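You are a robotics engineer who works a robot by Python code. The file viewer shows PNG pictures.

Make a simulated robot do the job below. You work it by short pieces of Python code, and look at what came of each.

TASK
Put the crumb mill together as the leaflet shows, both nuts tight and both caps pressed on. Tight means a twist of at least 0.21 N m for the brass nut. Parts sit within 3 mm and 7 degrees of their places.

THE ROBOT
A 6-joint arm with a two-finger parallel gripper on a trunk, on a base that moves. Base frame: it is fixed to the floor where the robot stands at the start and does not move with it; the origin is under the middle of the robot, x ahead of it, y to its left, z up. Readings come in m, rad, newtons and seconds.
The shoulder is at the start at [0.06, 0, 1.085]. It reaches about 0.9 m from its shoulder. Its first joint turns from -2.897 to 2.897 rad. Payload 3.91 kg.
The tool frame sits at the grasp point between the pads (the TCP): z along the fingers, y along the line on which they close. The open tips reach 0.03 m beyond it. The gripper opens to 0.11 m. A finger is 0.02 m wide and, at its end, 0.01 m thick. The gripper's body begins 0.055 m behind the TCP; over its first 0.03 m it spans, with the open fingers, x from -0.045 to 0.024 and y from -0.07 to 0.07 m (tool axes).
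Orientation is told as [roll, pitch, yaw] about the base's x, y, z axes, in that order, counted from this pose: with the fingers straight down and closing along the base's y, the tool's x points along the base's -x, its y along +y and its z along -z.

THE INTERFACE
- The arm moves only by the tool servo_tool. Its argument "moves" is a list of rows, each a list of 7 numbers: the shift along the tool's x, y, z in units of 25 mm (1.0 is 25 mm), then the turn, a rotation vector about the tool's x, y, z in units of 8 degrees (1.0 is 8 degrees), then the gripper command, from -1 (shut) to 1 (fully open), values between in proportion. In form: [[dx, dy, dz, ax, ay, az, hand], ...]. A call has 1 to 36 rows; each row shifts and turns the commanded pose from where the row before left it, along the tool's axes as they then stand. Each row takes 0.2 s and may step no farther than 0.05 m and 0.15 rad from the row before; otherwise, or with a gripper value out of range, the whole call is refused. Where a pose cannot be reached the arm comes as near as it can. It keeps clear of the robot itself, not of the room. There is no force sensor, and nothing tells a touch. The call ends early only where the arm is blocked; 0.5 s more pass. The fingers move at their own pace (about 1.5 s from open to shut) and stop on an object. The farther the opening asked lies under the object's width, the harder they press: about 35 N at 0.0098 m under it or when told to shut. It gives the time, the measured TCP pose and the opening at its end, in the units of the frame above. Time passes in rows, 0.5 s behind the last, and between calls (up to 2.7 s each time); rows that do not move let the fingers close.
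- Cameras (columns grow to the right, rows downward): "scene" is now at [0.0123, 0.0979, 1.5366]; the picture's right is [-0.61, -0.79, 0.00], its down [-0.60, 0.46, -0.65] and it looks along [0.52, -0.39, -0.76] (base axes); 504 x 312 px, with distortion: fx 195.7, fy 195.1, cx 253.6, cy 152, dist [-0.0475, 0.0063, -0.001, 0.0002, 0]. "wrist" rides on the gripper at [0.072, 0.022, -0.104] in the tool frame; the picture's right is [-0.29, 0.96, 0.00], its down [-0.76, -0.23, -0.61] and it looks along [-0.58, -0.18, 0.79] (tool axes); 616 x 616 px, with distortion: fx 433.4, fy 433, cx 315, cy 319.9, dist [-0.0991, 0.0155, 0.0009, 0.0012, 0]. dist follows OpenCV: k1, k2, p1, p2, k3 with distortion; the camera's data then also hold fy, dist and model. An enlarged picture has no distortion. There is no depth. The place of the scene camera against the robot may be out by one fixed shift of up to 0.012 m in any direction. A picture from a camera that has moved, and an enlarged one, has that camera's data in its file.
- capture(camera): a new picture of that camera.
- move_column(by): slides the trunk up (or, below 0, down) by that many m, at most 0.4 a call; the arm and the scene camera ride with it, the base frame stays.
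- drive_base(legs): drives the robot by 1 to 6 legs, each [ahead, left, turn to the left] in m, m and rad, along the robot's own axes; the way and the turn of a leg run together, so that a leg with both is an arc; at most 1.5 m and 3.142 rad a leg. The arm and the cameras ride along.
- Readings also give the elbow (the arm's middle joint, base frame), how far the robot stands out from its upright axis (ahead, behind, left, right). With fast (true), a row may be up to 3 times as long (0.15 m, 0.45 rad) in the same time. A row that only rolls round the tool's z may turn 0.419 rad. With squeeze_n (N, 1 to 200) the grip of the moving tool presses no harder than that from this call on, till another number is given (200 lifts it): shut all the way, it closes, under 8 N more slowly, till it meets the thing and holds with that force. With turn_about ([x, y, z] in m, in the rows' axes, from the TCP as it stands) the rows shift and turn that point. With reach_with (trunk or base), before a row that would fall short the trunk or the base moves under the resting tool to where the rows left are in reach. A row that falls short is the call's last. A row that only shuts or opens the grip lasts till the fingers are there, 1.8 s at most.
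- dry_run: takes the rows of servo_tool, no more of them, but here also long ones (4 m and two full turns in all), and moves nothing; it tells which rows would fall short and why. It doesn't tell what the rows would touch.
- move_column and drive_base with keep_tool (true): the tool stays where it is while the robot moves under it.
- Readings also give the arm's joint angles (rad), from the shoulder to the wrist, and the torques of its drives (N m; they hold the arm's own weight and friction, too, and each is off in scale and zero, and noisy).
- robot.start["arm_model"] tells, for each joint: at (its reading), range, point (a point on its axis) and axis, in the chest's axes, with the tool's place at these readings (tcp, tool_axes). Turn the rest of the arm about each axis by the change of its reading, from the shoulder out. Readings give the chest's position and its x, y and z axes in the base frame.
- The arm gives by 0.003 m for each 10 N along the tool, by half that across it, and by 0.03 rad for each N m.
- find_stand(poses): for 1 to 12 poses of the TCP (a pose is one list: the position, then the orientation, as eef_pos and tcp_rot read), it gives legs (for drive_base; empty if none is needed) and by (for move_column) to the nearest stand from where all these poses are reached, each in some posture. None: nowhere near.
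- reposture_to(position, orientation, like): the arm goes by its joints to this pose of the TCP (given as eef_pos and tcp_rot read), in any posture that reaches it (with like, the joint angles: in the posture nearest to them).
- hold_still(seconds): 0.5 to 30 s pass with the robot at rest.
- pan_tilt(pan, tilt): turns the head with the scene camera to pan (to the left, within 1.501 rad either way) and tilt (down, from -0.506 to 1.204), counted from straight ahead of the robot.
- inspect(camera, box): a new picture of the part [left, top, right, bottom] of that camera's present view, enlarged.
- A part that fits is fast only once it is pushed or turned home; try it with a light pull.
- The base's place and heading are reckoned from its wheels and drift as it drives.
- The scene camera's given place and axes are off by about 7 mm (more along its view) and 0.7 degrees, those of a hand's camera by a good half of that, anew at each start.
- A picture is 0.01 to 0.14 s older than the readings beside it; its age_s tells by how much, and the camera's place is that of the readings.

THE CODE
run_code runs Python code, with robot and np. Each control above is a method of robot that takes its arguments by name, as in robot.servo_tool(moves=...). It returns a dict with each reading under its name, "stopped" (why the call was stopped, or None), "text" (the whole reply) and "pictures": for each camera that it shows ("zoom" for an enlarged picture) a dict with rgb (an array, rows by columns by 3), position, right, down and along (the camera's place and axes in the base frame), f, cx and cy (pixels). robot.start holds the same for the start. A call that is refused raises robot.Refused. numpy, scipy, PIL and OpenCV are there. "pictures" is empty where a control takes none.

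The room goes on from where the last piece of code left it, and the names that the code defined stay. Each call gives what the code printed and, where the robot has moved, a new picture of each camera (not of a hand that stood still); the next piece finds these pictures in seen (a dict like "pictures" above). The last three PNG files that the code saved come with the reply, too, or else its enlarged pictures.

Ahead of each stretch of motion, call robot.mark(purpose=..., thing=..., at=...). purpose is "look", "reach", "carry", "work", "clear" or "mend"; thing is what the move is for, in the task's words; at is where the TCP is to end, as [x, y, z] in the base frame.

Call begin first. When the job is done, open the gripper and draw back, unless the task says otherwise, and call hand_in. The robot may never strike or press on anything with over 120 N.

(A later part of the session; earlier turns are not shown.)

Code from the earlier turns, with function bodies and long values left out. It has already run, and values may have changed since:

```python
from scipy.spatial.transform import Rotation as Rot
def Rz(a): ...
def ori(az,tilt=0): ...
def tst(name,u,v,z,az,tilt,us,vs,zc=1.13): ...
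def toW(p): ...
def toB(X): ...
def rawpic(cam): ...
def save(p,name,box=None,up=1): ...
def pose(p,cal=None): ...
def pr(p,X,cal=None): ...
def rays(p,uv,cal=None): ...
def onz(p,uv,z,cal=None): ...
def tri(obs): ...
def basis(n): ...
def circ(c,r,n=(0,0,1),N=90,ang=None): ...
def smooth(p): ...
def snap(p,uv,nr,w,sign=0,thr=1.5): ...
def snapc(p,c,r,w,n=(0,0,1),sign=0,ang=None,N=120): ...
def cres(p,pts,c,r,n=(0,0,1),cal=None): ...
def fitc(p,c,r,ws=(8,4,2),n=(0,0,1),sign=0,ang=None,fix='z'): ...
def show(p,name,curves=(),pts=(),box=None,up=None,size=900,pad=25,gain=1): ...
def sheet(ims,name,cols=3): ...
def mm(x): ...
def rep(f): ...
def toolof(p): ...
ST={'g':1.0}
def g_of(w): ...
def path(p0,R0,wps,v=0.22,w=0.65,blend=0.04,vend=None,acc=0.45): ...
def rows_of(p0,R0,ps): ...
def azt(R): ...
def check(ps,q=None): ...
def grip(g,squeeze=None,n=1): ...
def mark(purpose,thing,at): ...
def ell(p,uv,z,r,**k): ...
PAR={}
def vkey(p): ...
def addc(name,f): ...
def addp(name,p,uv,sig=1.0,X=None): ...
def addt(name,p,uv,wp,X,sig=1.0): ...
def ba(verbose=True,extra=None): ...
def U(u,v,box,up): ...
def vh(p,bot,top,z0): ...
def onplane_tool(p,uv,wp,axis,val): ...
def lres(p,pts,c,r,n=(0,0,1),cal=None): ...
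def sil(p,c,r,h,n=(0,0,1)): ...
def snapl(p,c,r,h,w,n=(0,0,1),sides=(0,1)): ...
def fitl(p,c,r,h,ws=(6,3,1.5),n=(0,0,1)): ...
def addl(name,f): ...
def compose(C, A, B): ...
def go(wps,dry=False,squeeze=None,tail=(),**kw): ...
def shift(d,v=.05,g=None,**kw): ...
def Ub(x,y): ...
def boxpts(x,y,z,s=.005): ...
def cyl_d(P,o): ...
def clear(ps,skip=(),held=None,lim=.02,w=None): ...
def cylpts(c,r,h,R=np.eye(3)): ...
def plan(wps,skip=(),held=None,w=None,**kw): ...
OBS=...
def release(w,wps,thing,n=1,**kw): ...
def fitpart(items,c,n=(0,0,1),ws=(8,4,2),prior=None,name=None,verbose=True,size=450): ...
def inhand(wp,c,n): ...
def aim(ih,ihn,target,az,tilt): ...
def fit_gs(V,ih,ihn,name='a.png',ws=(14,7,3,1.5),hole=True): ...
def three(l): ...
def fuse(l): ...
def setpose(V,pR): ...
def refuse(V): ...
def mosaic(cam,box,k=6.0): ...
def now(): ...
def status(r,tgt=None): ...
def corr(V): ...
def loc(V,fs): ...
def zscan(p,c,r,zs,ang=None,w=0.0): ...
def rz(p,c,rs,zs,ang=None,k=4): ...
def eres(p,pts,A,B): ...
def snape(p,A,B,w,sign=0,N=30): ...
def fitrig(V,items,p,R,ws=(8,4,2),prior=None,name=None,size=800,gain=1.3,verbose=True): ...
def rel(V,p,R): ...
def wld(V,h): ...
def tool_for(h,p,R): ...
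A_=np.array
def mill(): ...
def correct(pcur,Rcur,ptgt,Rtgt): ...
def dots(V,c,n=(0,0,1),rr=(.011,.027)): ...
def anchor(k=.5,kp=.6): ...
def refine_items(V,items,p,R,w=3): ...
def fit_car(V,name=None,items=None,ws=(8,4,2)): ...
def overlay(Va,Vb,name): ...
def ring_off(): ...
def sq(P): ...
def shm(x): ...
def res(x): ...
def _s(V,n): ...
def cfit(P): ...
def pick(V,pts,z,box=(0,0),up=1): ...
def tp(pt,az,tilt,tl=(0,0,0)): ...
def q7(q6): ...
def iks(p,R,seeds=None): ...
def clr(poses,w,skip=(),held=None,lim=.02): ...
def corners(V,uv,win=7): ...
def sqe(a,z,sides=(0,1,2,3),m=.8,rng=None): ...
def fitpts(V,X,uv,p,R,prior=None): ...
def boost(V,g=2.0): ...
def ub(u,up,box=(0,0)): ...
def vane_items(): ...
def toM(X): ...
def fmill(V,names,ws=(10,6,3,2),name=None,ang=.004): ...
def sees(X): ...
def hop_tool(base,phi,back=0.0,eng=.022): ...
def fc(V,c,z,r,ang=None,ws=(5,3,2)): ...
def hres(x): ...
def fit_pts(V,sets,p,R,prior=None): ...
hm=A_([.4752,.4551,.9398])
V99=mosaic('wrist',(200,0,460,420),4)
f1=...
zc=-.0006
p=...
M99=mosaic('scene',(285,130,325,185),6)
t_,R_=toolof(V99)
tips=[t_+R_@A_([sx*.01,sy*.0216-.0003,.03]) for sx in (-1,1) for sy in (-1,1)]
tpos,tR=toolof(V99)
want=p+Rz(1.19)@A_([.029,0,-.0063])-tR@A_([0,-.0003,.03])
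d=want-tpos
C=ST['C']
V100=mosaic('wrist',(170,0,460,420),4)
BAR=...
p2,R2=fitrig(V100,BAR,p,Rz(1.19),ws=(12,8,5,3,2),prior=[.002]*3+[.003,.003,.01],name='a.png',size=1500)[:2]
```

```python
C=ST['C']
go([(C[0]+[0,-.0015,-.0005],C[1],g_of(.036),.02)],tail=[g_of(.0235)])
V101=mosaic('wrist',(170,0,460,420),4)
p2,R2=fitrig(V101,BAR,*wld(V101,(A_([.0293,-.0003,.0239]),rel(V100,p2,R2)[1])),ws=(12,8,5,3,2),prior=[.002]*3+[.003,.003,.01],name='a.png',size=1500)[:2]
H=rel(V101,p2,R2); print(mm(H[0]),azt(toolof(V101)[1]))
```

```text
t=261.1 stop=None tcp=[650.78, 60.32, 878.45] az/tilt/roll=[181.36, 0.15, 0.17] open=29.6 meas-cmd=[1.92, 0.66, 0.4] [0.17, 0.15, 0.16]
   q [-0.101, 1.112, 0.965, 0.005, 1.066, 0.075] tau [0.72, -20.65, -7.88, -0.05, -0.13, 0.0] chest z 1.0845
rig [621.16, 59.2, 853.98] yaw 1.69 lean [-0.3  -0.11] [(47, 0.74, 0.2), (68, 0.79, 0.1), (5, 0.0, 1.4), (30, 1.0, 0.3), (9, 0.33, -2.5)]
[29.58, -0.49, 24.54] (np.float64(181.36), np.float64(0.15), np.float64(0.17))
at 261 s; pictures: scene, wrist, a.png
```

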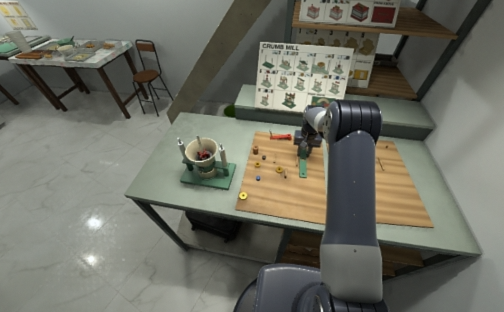

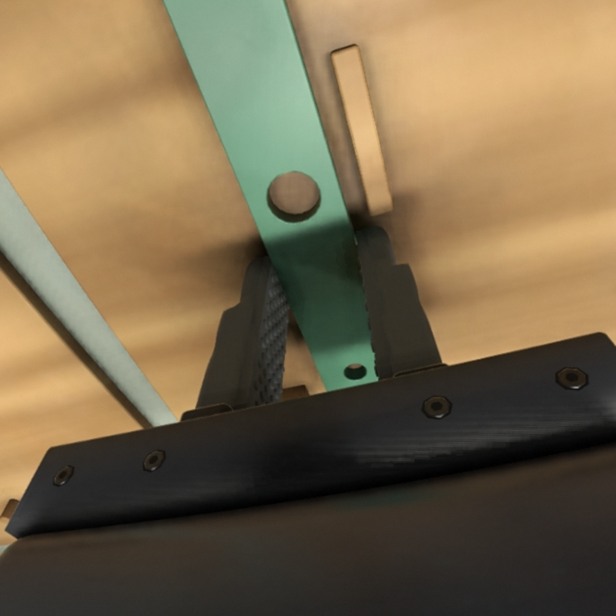

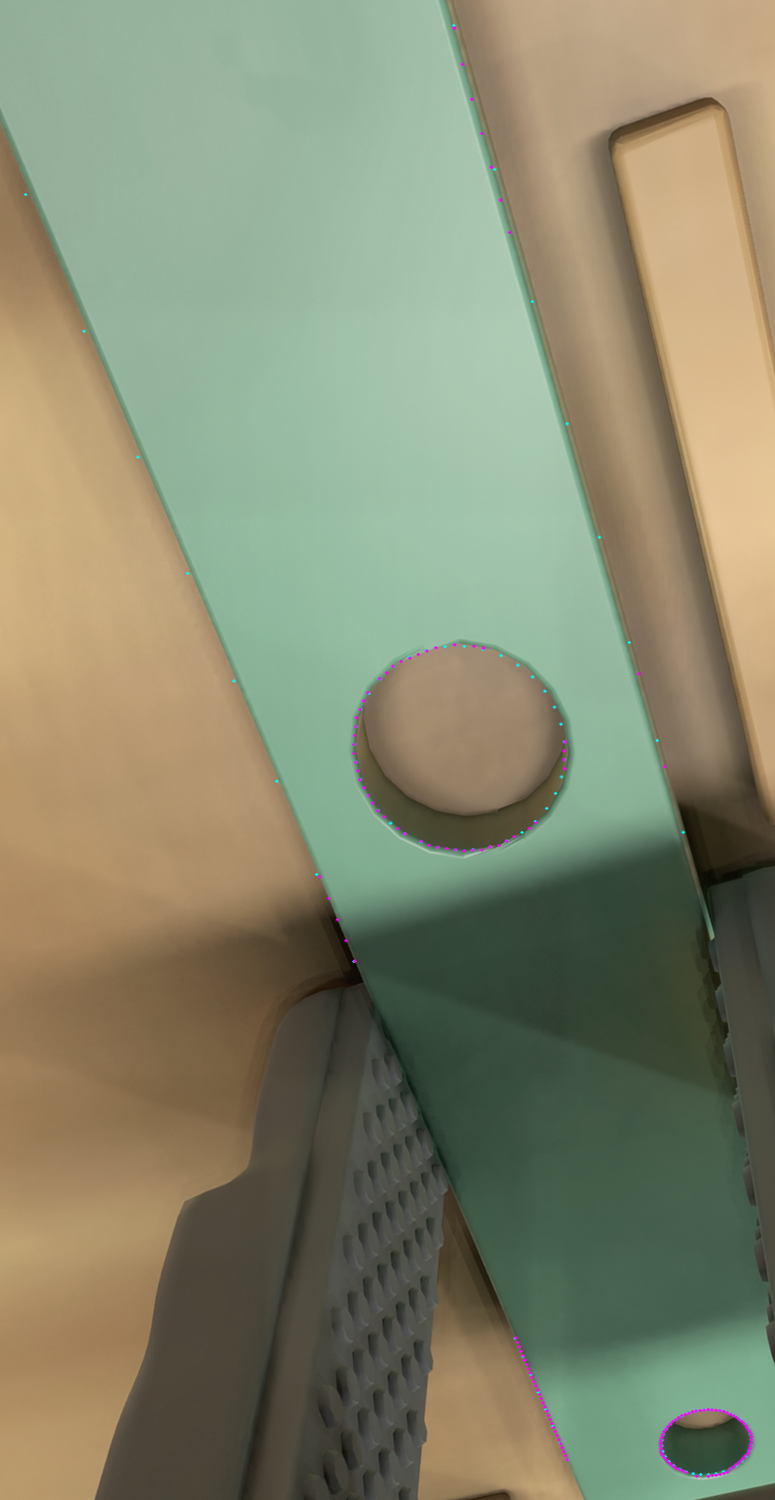

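```python
p2,R2=fitrig(V101,BAR,p2+[0,.0002,0],Rz(1.36),ws=(3,2),prior=[.002]*3+[.003,.003,.003])[:2]
H=rel(V101,p2,Rz(np.degrees(np.arctan2(R2[1,0],R2[0,0])))); print(mm(H[0]))
mid=(PAR['tipL'][:2]+PAR['tipR'][:2])/2
tgt=tool_for(H,np.r_[mid,1.0733+.008+.012],Rz(90.55)); print(mm(tgt[0]),azt(tgt[1]))
anchor(kp=.5); C=ST['C']
heldb=H[0]+boxpts((-.096,.096),(-.015,.015),(-.008,0))@H[1].T
wps=[(C[0]+[0,0,.07],C[1],None,.15),(A_([.56,.26,1.11]),ori(230,0),None),(tgt[0]+[.008,-.03,.012],tgt[1],None),(tgt[0],tgt[1],None,.1)]
plan(wps,held=heldb,w=.03,blend=.04)
```

```text
rig [621.12, 59.48, 854.24] yaw 1.48 lean [-0.14  0.  ] [(52, 0.54, 0.9), (65, 0.85, 0.1), (30, 1.0, 0.0), (30, 1.0, 0.2), (15, 0.93, -0.2)]
[29.6, -0.21, 24.29]
[474.46, 484.55, 1117.51] (np.float64(270.43), np.float64(0.15), np.float64(0.17))
18 rows
[[-0.1   1.09  0.97  0.    1.08  0.08  0.    0.02]
 [-0.1   1.05  0.97  0.    1.13  0.08  0.    0.05]
 [-0.11  1.01  0.96  0.    1.17  0.07  0.    0.05]
 [-0.14  0.96  0.98  0.    1.21  0.02  0.    0.05]
 [-0.2   0.9   1.    0.    1.24 -0.05  0.    0.07]
 [-0.25  0.86  1.    0.    1.28 -0.12  0.    0.07]
 [-0.31  0.82  1.    0.    1.33 -0.19  0.    0.07]
 [-0.37  0.79  0.97  0.    1.38 -0.26  0.    0.07]
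 [-0.43  0.77  0.93  0.    1.44 -0.33  0.    0.07]
 [-0.49  0.76  0.89  0.    1.49 -0.39  0.    0.07]
 [-0.55  0.78  0.84  0.    1.52 -0.46  0.    0.06]
 [-0.62  0.8   0.79  0.    1.55 -0.52  0.    0.06]
 [-0.68  0.83  0.72  0.    1.59 -0.58  0.    0.07]
 [-0.74  0.88  0.64  0.    1.63 -0.65  0.    0.09]
 [-0.8   0.93  0.53  0.    1.68 -0.71  0.    0.11]
 [-0.83  0.98  0.44  0.    1.72 -0.74  0.    0.08]
 [-0.85  1.02  0.37  0.    1.74 -0.72  0.    0.07]
 [-0.87  1.05  0.33  0.    1.76 -0.71  0.    0.04]] max err/step 0.0 0.11
every row is in reach
clearance mm: {'block/held': (5.5, 0.0), 'rail1/finger': (6.5, 0.0), 'rail1/held': (7.7, 0.0), 'shaft/held': (11.3, 0.98), 'table/held': (12.4, 0.0), 'table/finger': (14.8, 0.0)}
at 261 s; pictures: scene, wrist
```

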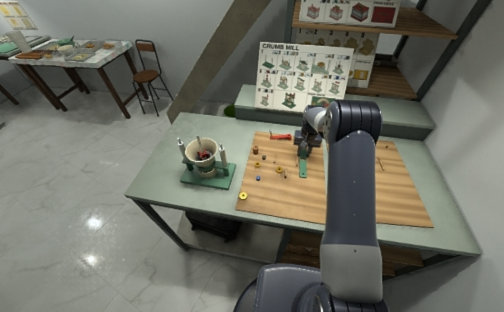

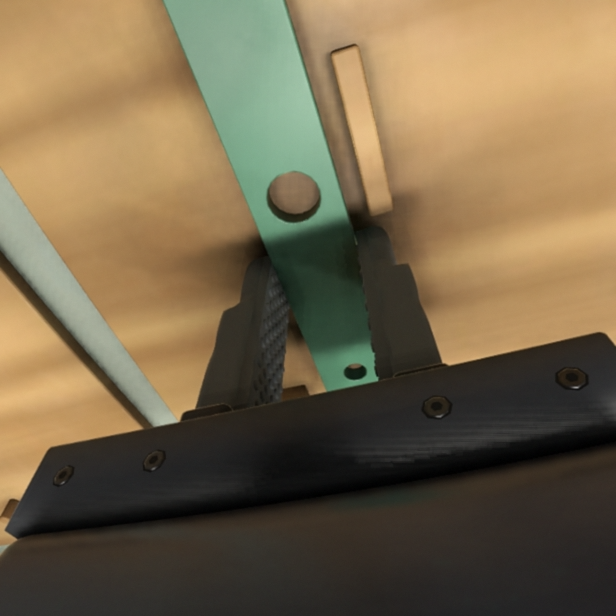

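```python
mark('carry','top bar',tgt[0]-[0,0,.067])
go(wps,blend=.04,v=.2)
V102=mosaic('wrist',(170,0,460,420),4); M102=mosaic('scene',(160,95,250,195),6)
p2,R2=fitrig(V102,BAR,*wld(V102,H),ws=(4,3,2),prior=[.002]*3+[.003,.01,.003],name='a.png',size=1500)[:2]
print(mm(rel(V102,p2,R2)[0])); save(M102,'b.png',up=2)
```

```text
t=265.6 stop=None tcp=[474.19, 485.06, 1116.08] az/tilt/roll=[270.09, 0.12, 0.32] open=29.2 meas-cmd=[-0.26, 0.51, -1.43] [0.02, 0.15, -0.34]
   q [-0.864, 1.049, 0.342, 0.003, 1.754, -0.709] tau [1.55, -23.63, -9.71, 0.01, 0.03, 0.0] chest z 1.0849
rig [474.33, 455.37, 1091.85] yaw 90.22 lean [ 0.29 -0.17] [(58, 0.66, 0.3), (48, 0.6, 0.2), (30, 1.0, 0.0), (30, 1.0, 0.0), (29, 1.0, -0.1)]
[29.64, -0.23, 24.29]
at 266 s; pictures: scene, wrist, a.png, b.png
```

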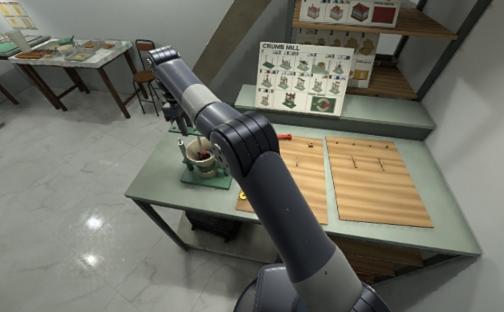

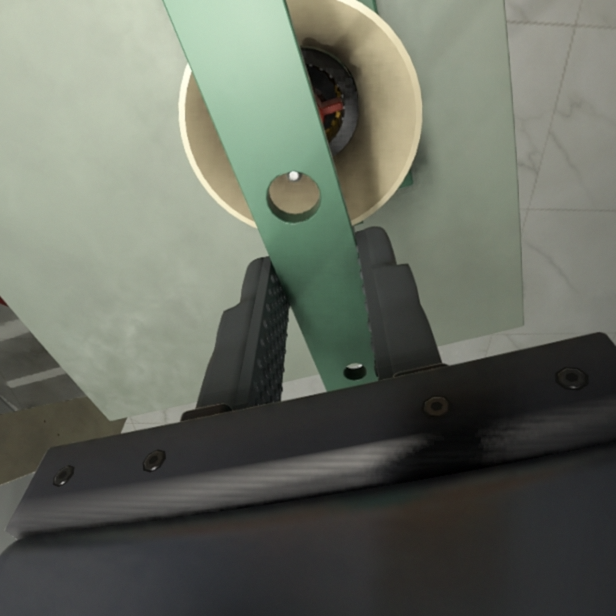

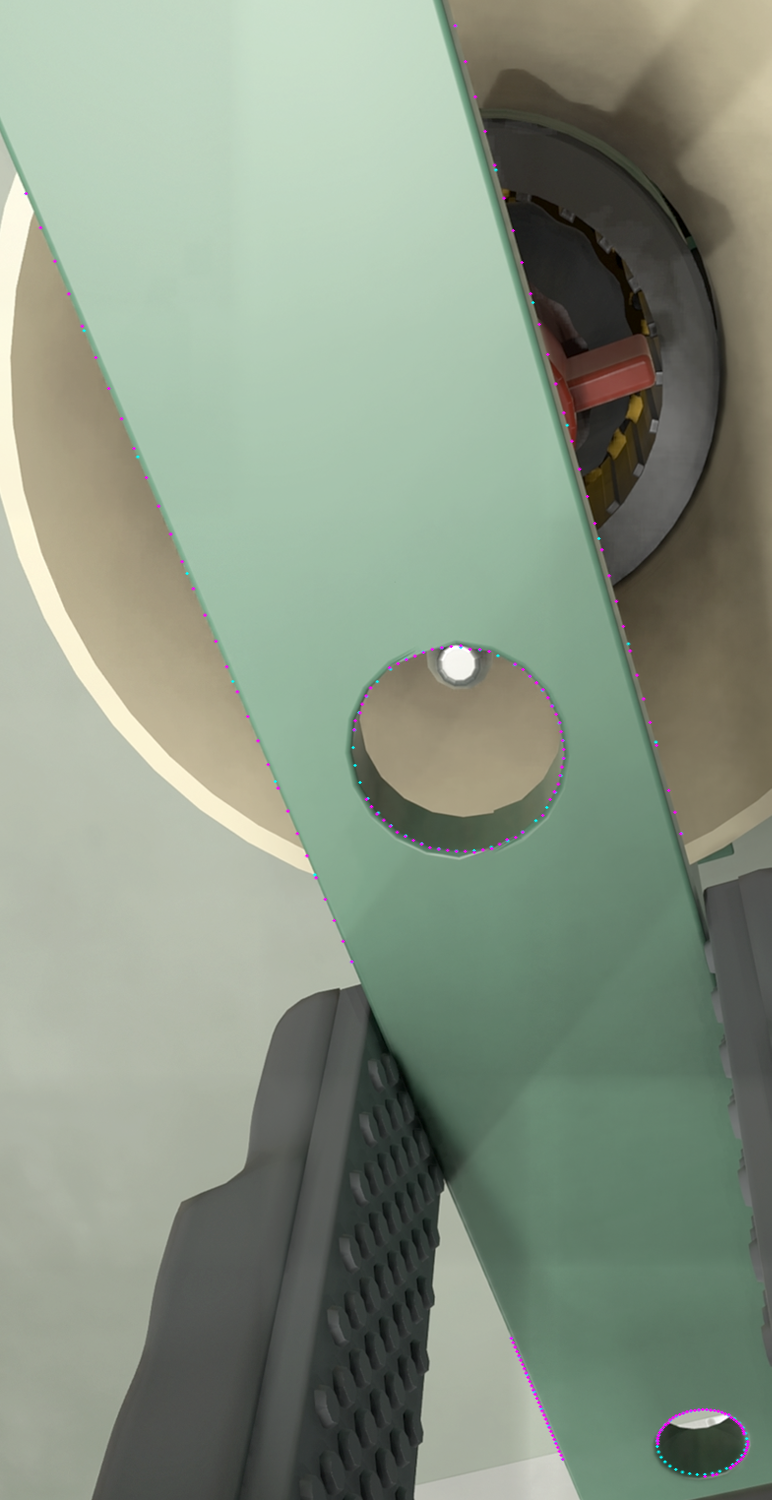

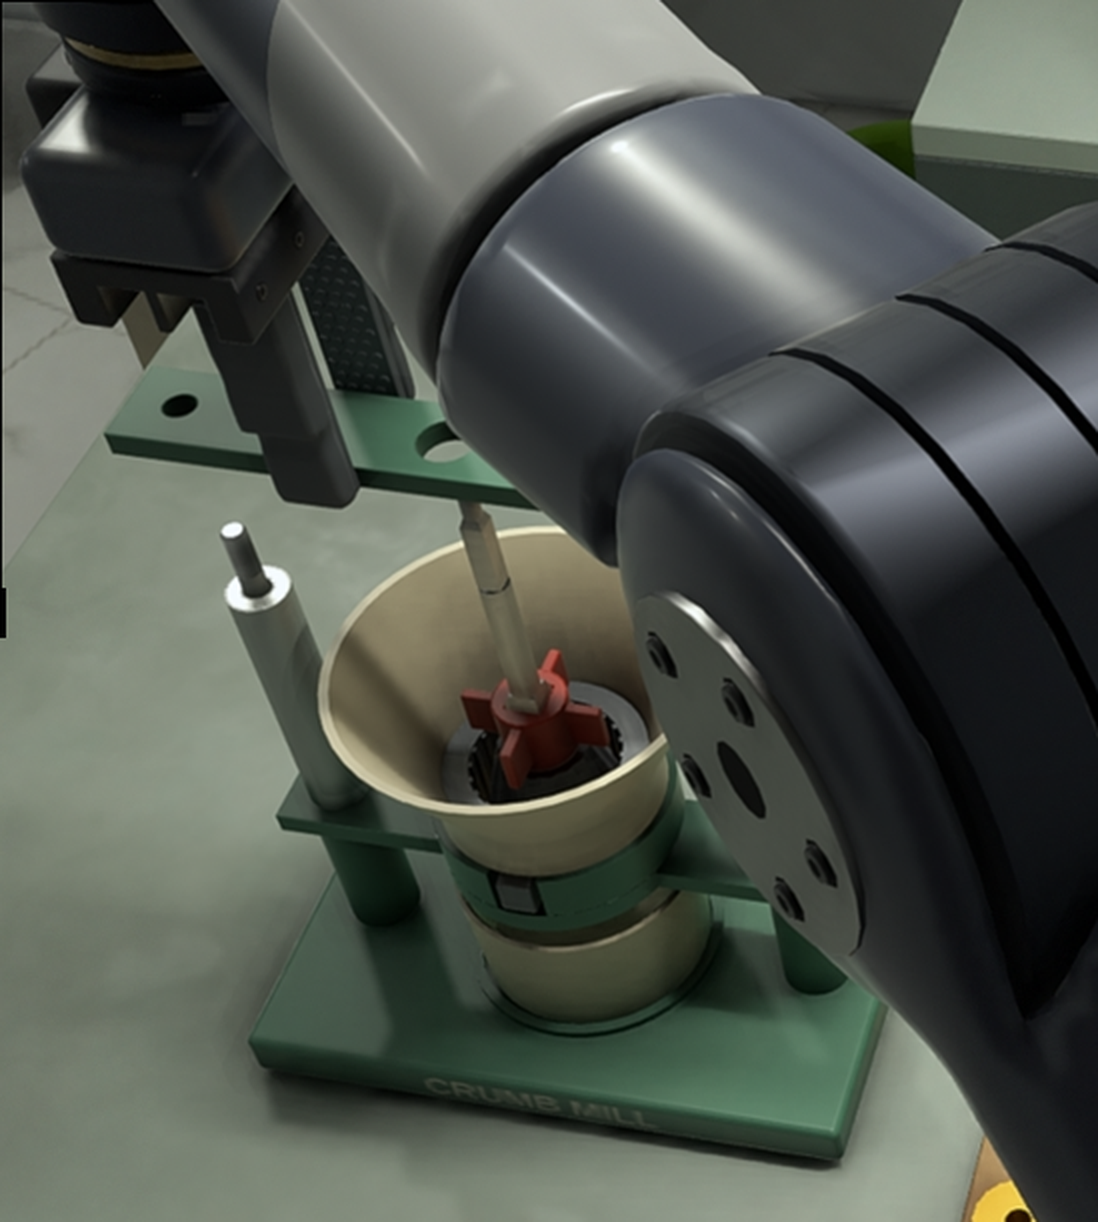

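```python
fh=fitc(V102,A_([.4754,.4552,.9996]),.06015,ws=(8,4,2),ang=np.r_[np.linspace(-35,50,40),np.linspace(125,260,60)],fix='r'); print('hopper',mm(fh['c']))
ft=fitc(V102,A_([.4750,.4549,1.0733]),.00198,ws=(10,5,2)); print('shaft tip',mm(ft['c']),ft['r'])
BARS=[('c',A_([.08,0,zc]),.0048,0,None),('c',A_([0,0,zc]),.00845,0,np.linspace(-70,130,40)),('e',A_([.096,-.013,zc]),A_([.096,.013,zc]),0),('e',A_([.05,.015,-.0074]),A_([.094,.015,-.0074]),0),('e',A_([-.012,.015,-.0074]),A_([.015,.015,-.0074]),0),('e',A_([.068,-.015,zc]),A_([.094,-.015,zc]),0),('e',A_([.0,-.015,zc]),A_([.02,-.015,zc]),0)]
ps_,Rs_=fitrig(M102,BARS,p2,R2,ws=(4,2,1.5),prior=[.002,.002,.0007]+[.003,.003,.01],name='a.png')[:2]
print('scene tipL',mm(fitc(M102,PAR['tipL'][:3],.00298,ws=(2,1.5))['c']),'hole',mm(ps_+Rs_@A_([.08,0,0])),'wrist hole',mm(p2+R2@A_([.08,0,0])))
fitrig(M102,[('c',A_([0,0,.0602]),.06015,0,np.r_[np.linspace(20,215,80)])],hm,np.eye(3),ws=(3,2),prior=[.002,.002,.0005]+[.001,.001,.0001]);
```

```text
hopper [474.69, 454.71, 999.0]
shaft tip [474.65, 454.03, 1073.3] 0.0015280240214726863
rig [474.48, 455.57, 1092.42] yaw 90.19 lean [ 0.23 -0.3 ] [(72, 1.0, -0.2), (39, 0.97, -0.1), (30, 0.93, -0.4), (30, 1.0, 0.4), (30, 1.0, 0.1), (23, 0.87, 0.0), (19, 0.95, -0.1)]
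scene tipL [474.16, 534.9, 1043.38] hole [474.22, 535.57, 1092.85] wrist hole [474.02, 535.37, 1092.09]
rig [475.17, 454.67, 939.68] yaw -0.00 lean [0.01 0.01] [(74, 0.99, -0.1)]
at 266 s; pictures: a.png
```

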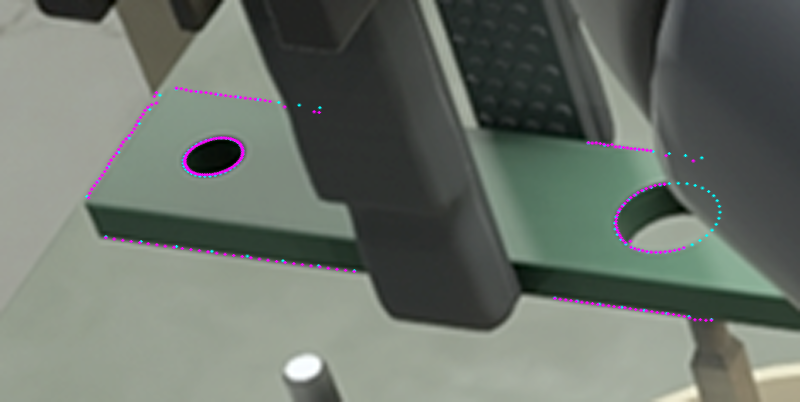

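```python
pt,Rt=correct(p2,R2,p2+[.00025,-.0006,0],Rz(90.55)@Rot.from_rotvec(.4*Rot.from_matrix(Rz(90.22).T@R2).as_rotvec()).as_matrix())
go([(pt+[0,0,-.008],Rt,None,.04),(pt+[0,0,-.038],Rt,None,.05)],blend=.003)
V103=mosaic('wrist',(150,0,460,420),4); M103=mosaic('scene',(165,110,240,175),6)
p2,R2=fitrig(V103,BAR,*wld(V103,rel(V102,p2,R2)),ws=(4,3,2),prior=[.002]*3+[.003,.01,.003])[:2]
fh=fitc(V103,A_([.4747,.4547,.9994]),.06015,ws=(8,4,2),ang=np.r_[np.linspace(-20,50,40),np.linspace(125,230,60)],fix='r'); print('hopper',mm(fh['c']))
ps_,Rs_=fitrig(M103,BARS,p2,R2,ws=(4,2,1.5),prior=[.002,.002,.0007]+[.003,.003,.01],name='a.png')[:2]
print('hole',mm(ps_+Rs_@A_([.08,0,0])),'wrist hole',mm(p2+R2@A_([.08,0,0])))
save(V103,'b.png',box=(450,650,1150,1750)); save(M103,'c.png',up=2.5)
```

```text
t=267.0 stop=None tcp=[475.01, 484.41, 1076.58] az/tilt/roll=[270.58, 0.48, -0.19] open=29.2 meas-cmd=[0.55, 0.42, -2.88] [-0.23, -0.19, -0.18]
   q [-0.866, 1.04, 0.476, -0.007, 1.627, -0.716] tau [0.97, -23.88, -10.21, -0.06, 0.01, -0.05] chest z 1.0849
rig [475.62, 454.48, 1052.56] yaw 90.74 lean [-0.13  0.11] [(31, 0.77, 0.0), (55, 0.49, 0.4), (30, 1.0, -0.0), (30, 1.0, 0.0), (29, 1.0, -0.0)]
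hopper [475.24, 455.28, 998.63]
rig [475.82, 454.54, 1052.73] yaw 90.67 lean [-0.18  0.11] [(69, 0.9, -0.3), (32, 1.0, -0.3), (30, 1.0, 0.0), (28, 0.96, 0.3), (30, 1.0, 0.1), (25, 0.8, -0.1), (17, 0.88, -0.1)]
hole [474.89, 534.54, 1052.58] wrist hole [474.58, 534.47, 1052.41]
at 267 s; pictures: scene, wrist, a.png, b.png, c.png
```

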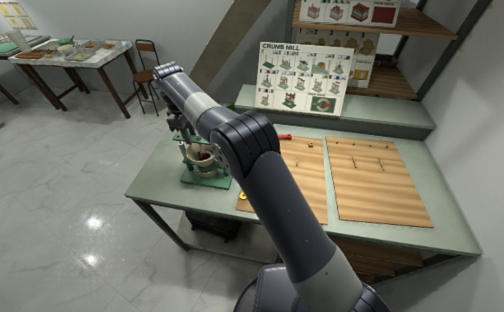

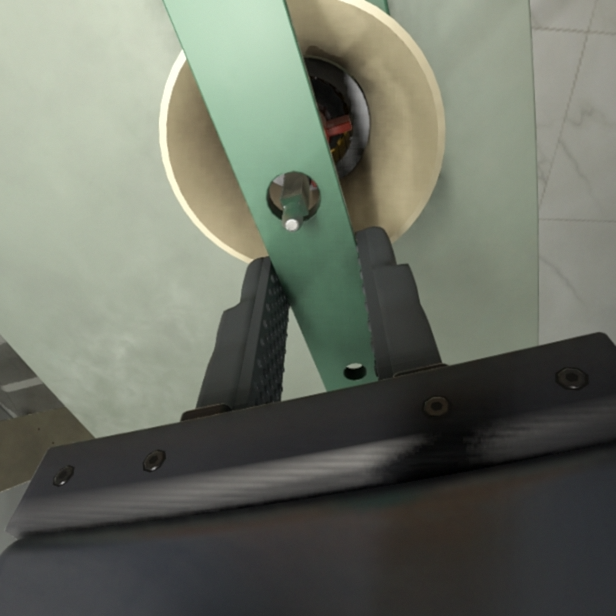

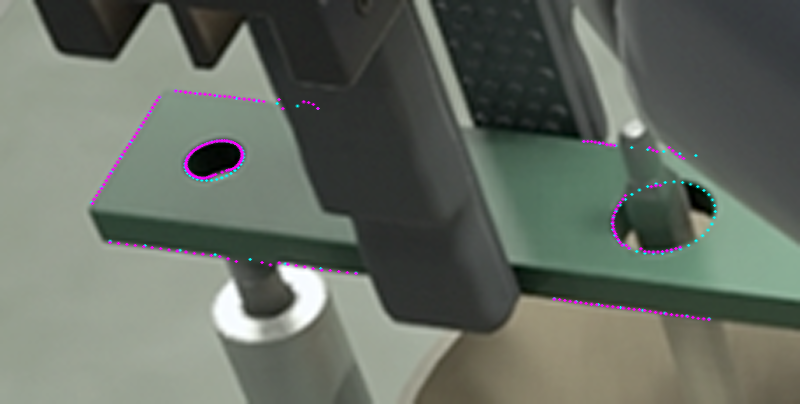

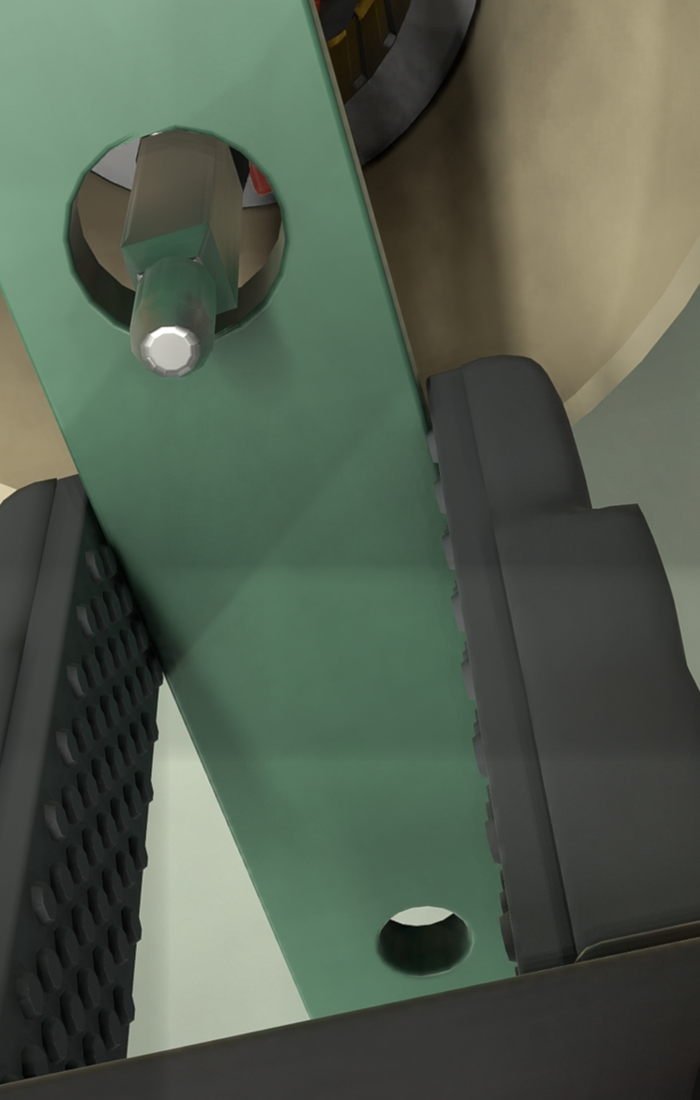

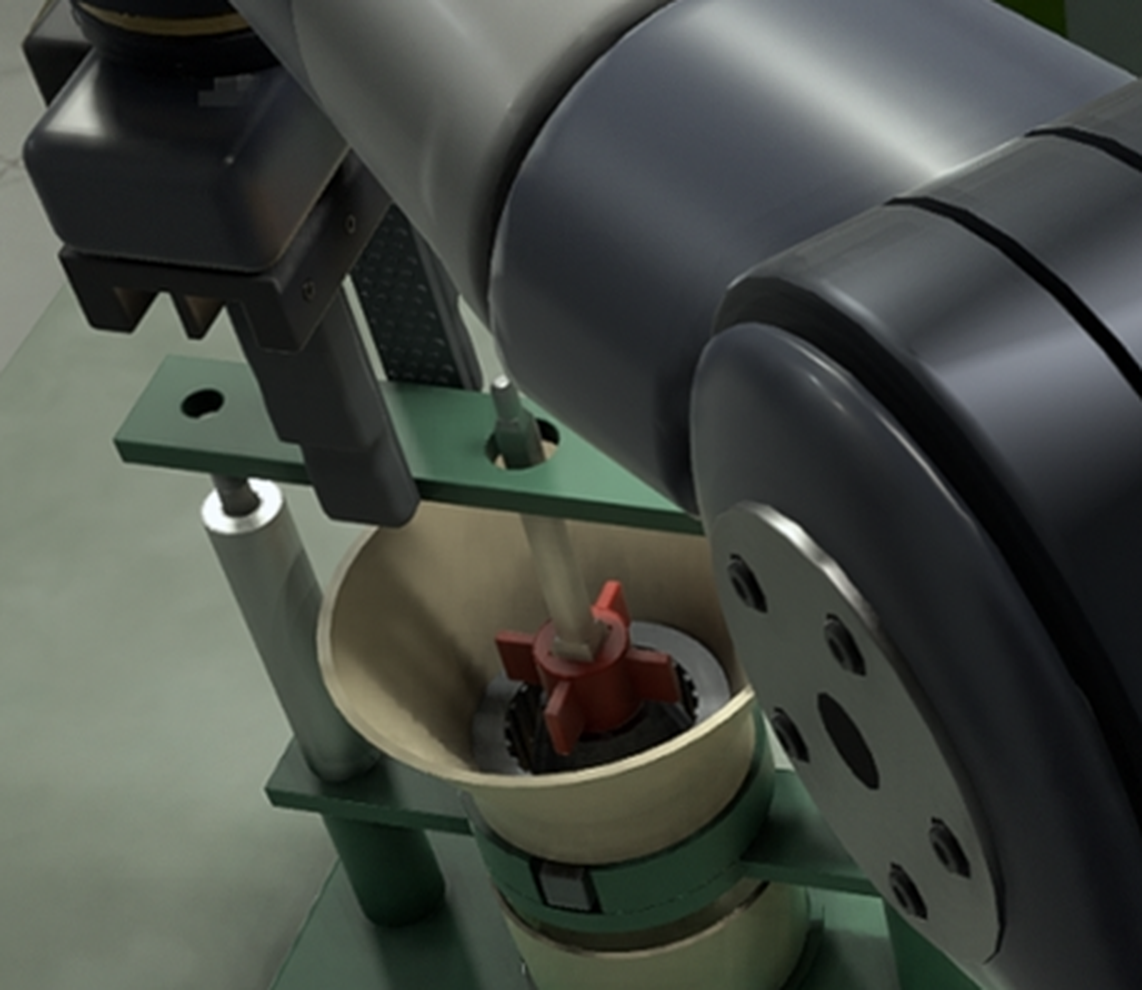

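```python
import inspect as _i
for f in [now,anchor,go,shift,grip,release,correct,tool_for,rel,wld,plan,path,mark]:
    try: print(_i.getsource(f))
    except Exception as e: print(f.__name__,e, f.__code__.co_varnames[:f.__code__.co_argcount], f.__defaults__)
print(ST.keys())
print(ST['C']); print(now())
print(H)
print(p2,R2)
print(OBS)
```

```text
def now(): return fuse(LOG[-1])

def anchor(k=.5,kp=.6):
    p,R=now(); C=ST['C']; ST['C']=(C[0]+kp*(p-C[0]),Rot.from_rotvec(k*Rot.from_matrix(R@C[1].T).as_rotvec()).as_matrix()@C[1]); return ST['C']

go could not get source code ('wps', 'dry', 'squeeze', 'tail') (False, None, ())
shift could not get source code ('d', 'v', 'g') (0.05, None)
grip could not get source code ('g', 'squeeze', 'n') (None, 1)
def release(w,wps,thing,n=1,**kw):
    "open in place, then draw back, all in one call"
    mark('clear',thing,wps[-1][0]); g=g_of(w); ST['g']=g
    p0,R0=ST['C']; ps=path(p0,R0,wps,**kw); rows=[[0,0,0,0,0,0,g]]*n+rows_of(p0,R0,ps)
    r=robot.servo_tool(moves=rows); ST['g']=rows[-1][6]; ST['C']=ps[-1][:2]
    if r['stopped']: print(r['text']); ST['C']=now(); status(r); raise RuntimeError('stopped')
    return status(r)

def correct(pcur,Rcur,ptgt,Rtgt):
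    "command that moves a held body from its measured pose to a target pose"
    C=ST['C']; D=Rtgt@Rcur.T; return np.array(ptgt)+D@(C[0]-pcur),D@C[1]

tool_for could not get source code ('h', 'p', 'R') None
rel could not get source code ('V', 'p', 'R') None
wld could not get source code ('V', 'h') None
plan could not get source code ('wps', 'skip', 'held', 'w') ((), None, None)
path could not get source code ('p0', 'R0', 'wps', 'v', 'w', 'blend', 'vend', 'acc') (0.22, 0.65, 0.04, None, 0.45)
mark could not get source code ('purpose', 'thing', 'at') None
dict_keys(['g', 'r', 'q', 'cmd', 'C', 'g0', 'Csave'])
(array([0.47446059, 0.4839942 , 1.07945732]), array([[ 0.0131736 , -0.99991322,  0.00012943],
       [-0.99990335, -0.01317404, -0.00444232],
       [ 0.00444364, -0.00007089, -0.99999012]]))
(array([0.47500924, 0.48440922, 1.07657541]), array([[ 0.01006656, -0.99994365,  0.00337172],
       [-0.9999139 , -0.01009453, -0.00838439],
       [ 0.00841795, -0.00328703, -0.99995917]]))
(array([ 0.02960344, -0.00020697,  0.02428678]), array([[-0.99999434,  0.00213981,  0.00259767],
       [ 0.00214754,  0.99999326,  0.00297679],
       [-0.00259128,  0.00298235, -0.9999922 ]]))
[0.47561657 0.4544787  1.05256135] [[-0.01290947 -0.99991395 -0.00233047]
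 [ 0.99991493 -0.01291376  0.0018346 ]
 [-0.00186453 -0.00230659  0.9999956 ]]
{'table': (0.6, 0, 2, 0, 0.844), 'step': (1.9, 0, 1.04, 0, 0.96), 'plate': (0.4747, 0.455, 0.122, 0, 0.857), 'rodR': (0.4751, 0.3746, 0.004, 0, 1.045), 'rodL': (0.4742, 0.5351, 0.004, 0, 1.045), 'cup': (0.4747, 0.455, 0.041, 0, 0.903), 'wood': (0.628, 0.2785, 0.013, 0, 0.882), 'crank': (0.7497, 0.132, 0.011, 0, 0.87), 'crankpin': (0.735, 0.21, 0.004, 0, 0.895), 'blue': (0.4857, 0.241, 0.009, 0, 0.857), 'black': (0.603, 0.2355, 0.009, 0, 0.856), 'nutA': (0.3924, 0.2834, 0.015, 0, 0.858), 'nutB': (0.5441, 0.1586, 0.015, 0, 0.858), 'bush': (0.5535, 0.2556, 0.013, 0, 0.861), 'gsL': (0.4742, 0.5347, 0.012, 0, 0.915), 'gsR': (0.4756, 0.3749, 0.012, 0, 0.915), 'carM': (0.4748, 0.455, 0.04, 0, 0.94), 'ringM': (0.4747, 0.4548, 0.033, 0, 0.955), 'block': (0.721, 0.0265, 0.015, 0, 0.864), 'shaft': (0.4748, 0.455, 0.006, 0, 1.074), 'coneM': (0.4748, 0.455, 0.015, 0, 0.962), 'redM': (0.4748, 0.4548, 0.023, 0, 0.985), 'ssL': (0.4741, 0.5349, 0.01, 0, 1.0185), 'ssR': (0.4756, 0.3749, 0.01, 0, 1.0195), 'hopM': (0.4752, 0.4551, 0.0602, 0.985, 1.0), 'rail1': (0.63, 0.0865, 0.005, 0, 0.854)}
at 267 s; pictures: none, as the robot has not moved
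```

```python
pc=A_([.4757,.4545,.0+1.0526]); Rc=R2
pt=A_([.4749,.4549,1.0522]); Rt=Rz(90.55)
Dyaw=Rz(90.55-90.70)
C=ST['C']; P1=pt+Dyaw@(C[0]-pc); R1=Dyaw@C[1]
print(mm(P1-C[0]))
go([(P1,R1,None,.01),(P1-A_([0,0,.008]),R1,None,.012)],blend=.0003)
V104=mosaic('wrist',[0,0,616,616],2.5); save(V104,'a.png')
overlay(V103,V104,'b.png')
```

```text
[-0.72, 0.4, -0.4]
t=268.0 stop=None tcp=[473.98, 484.55, 1069.52] az/tilt/roll=[270.57, 0.52, -0.16] open=29.2 meas-cmd=[0.24, 0.15, -1.54] [-0.26, -0.16, -0.04]
   q [-0.867, 1.042, 0.496, -0.007, 1.607, -0.714] tau [1.14, -22.67, -10.69, 0.01, -0.02, -0.02] chest z 1.0849
at 268 s; pictures: scene, wrist, a.png, b.png
```

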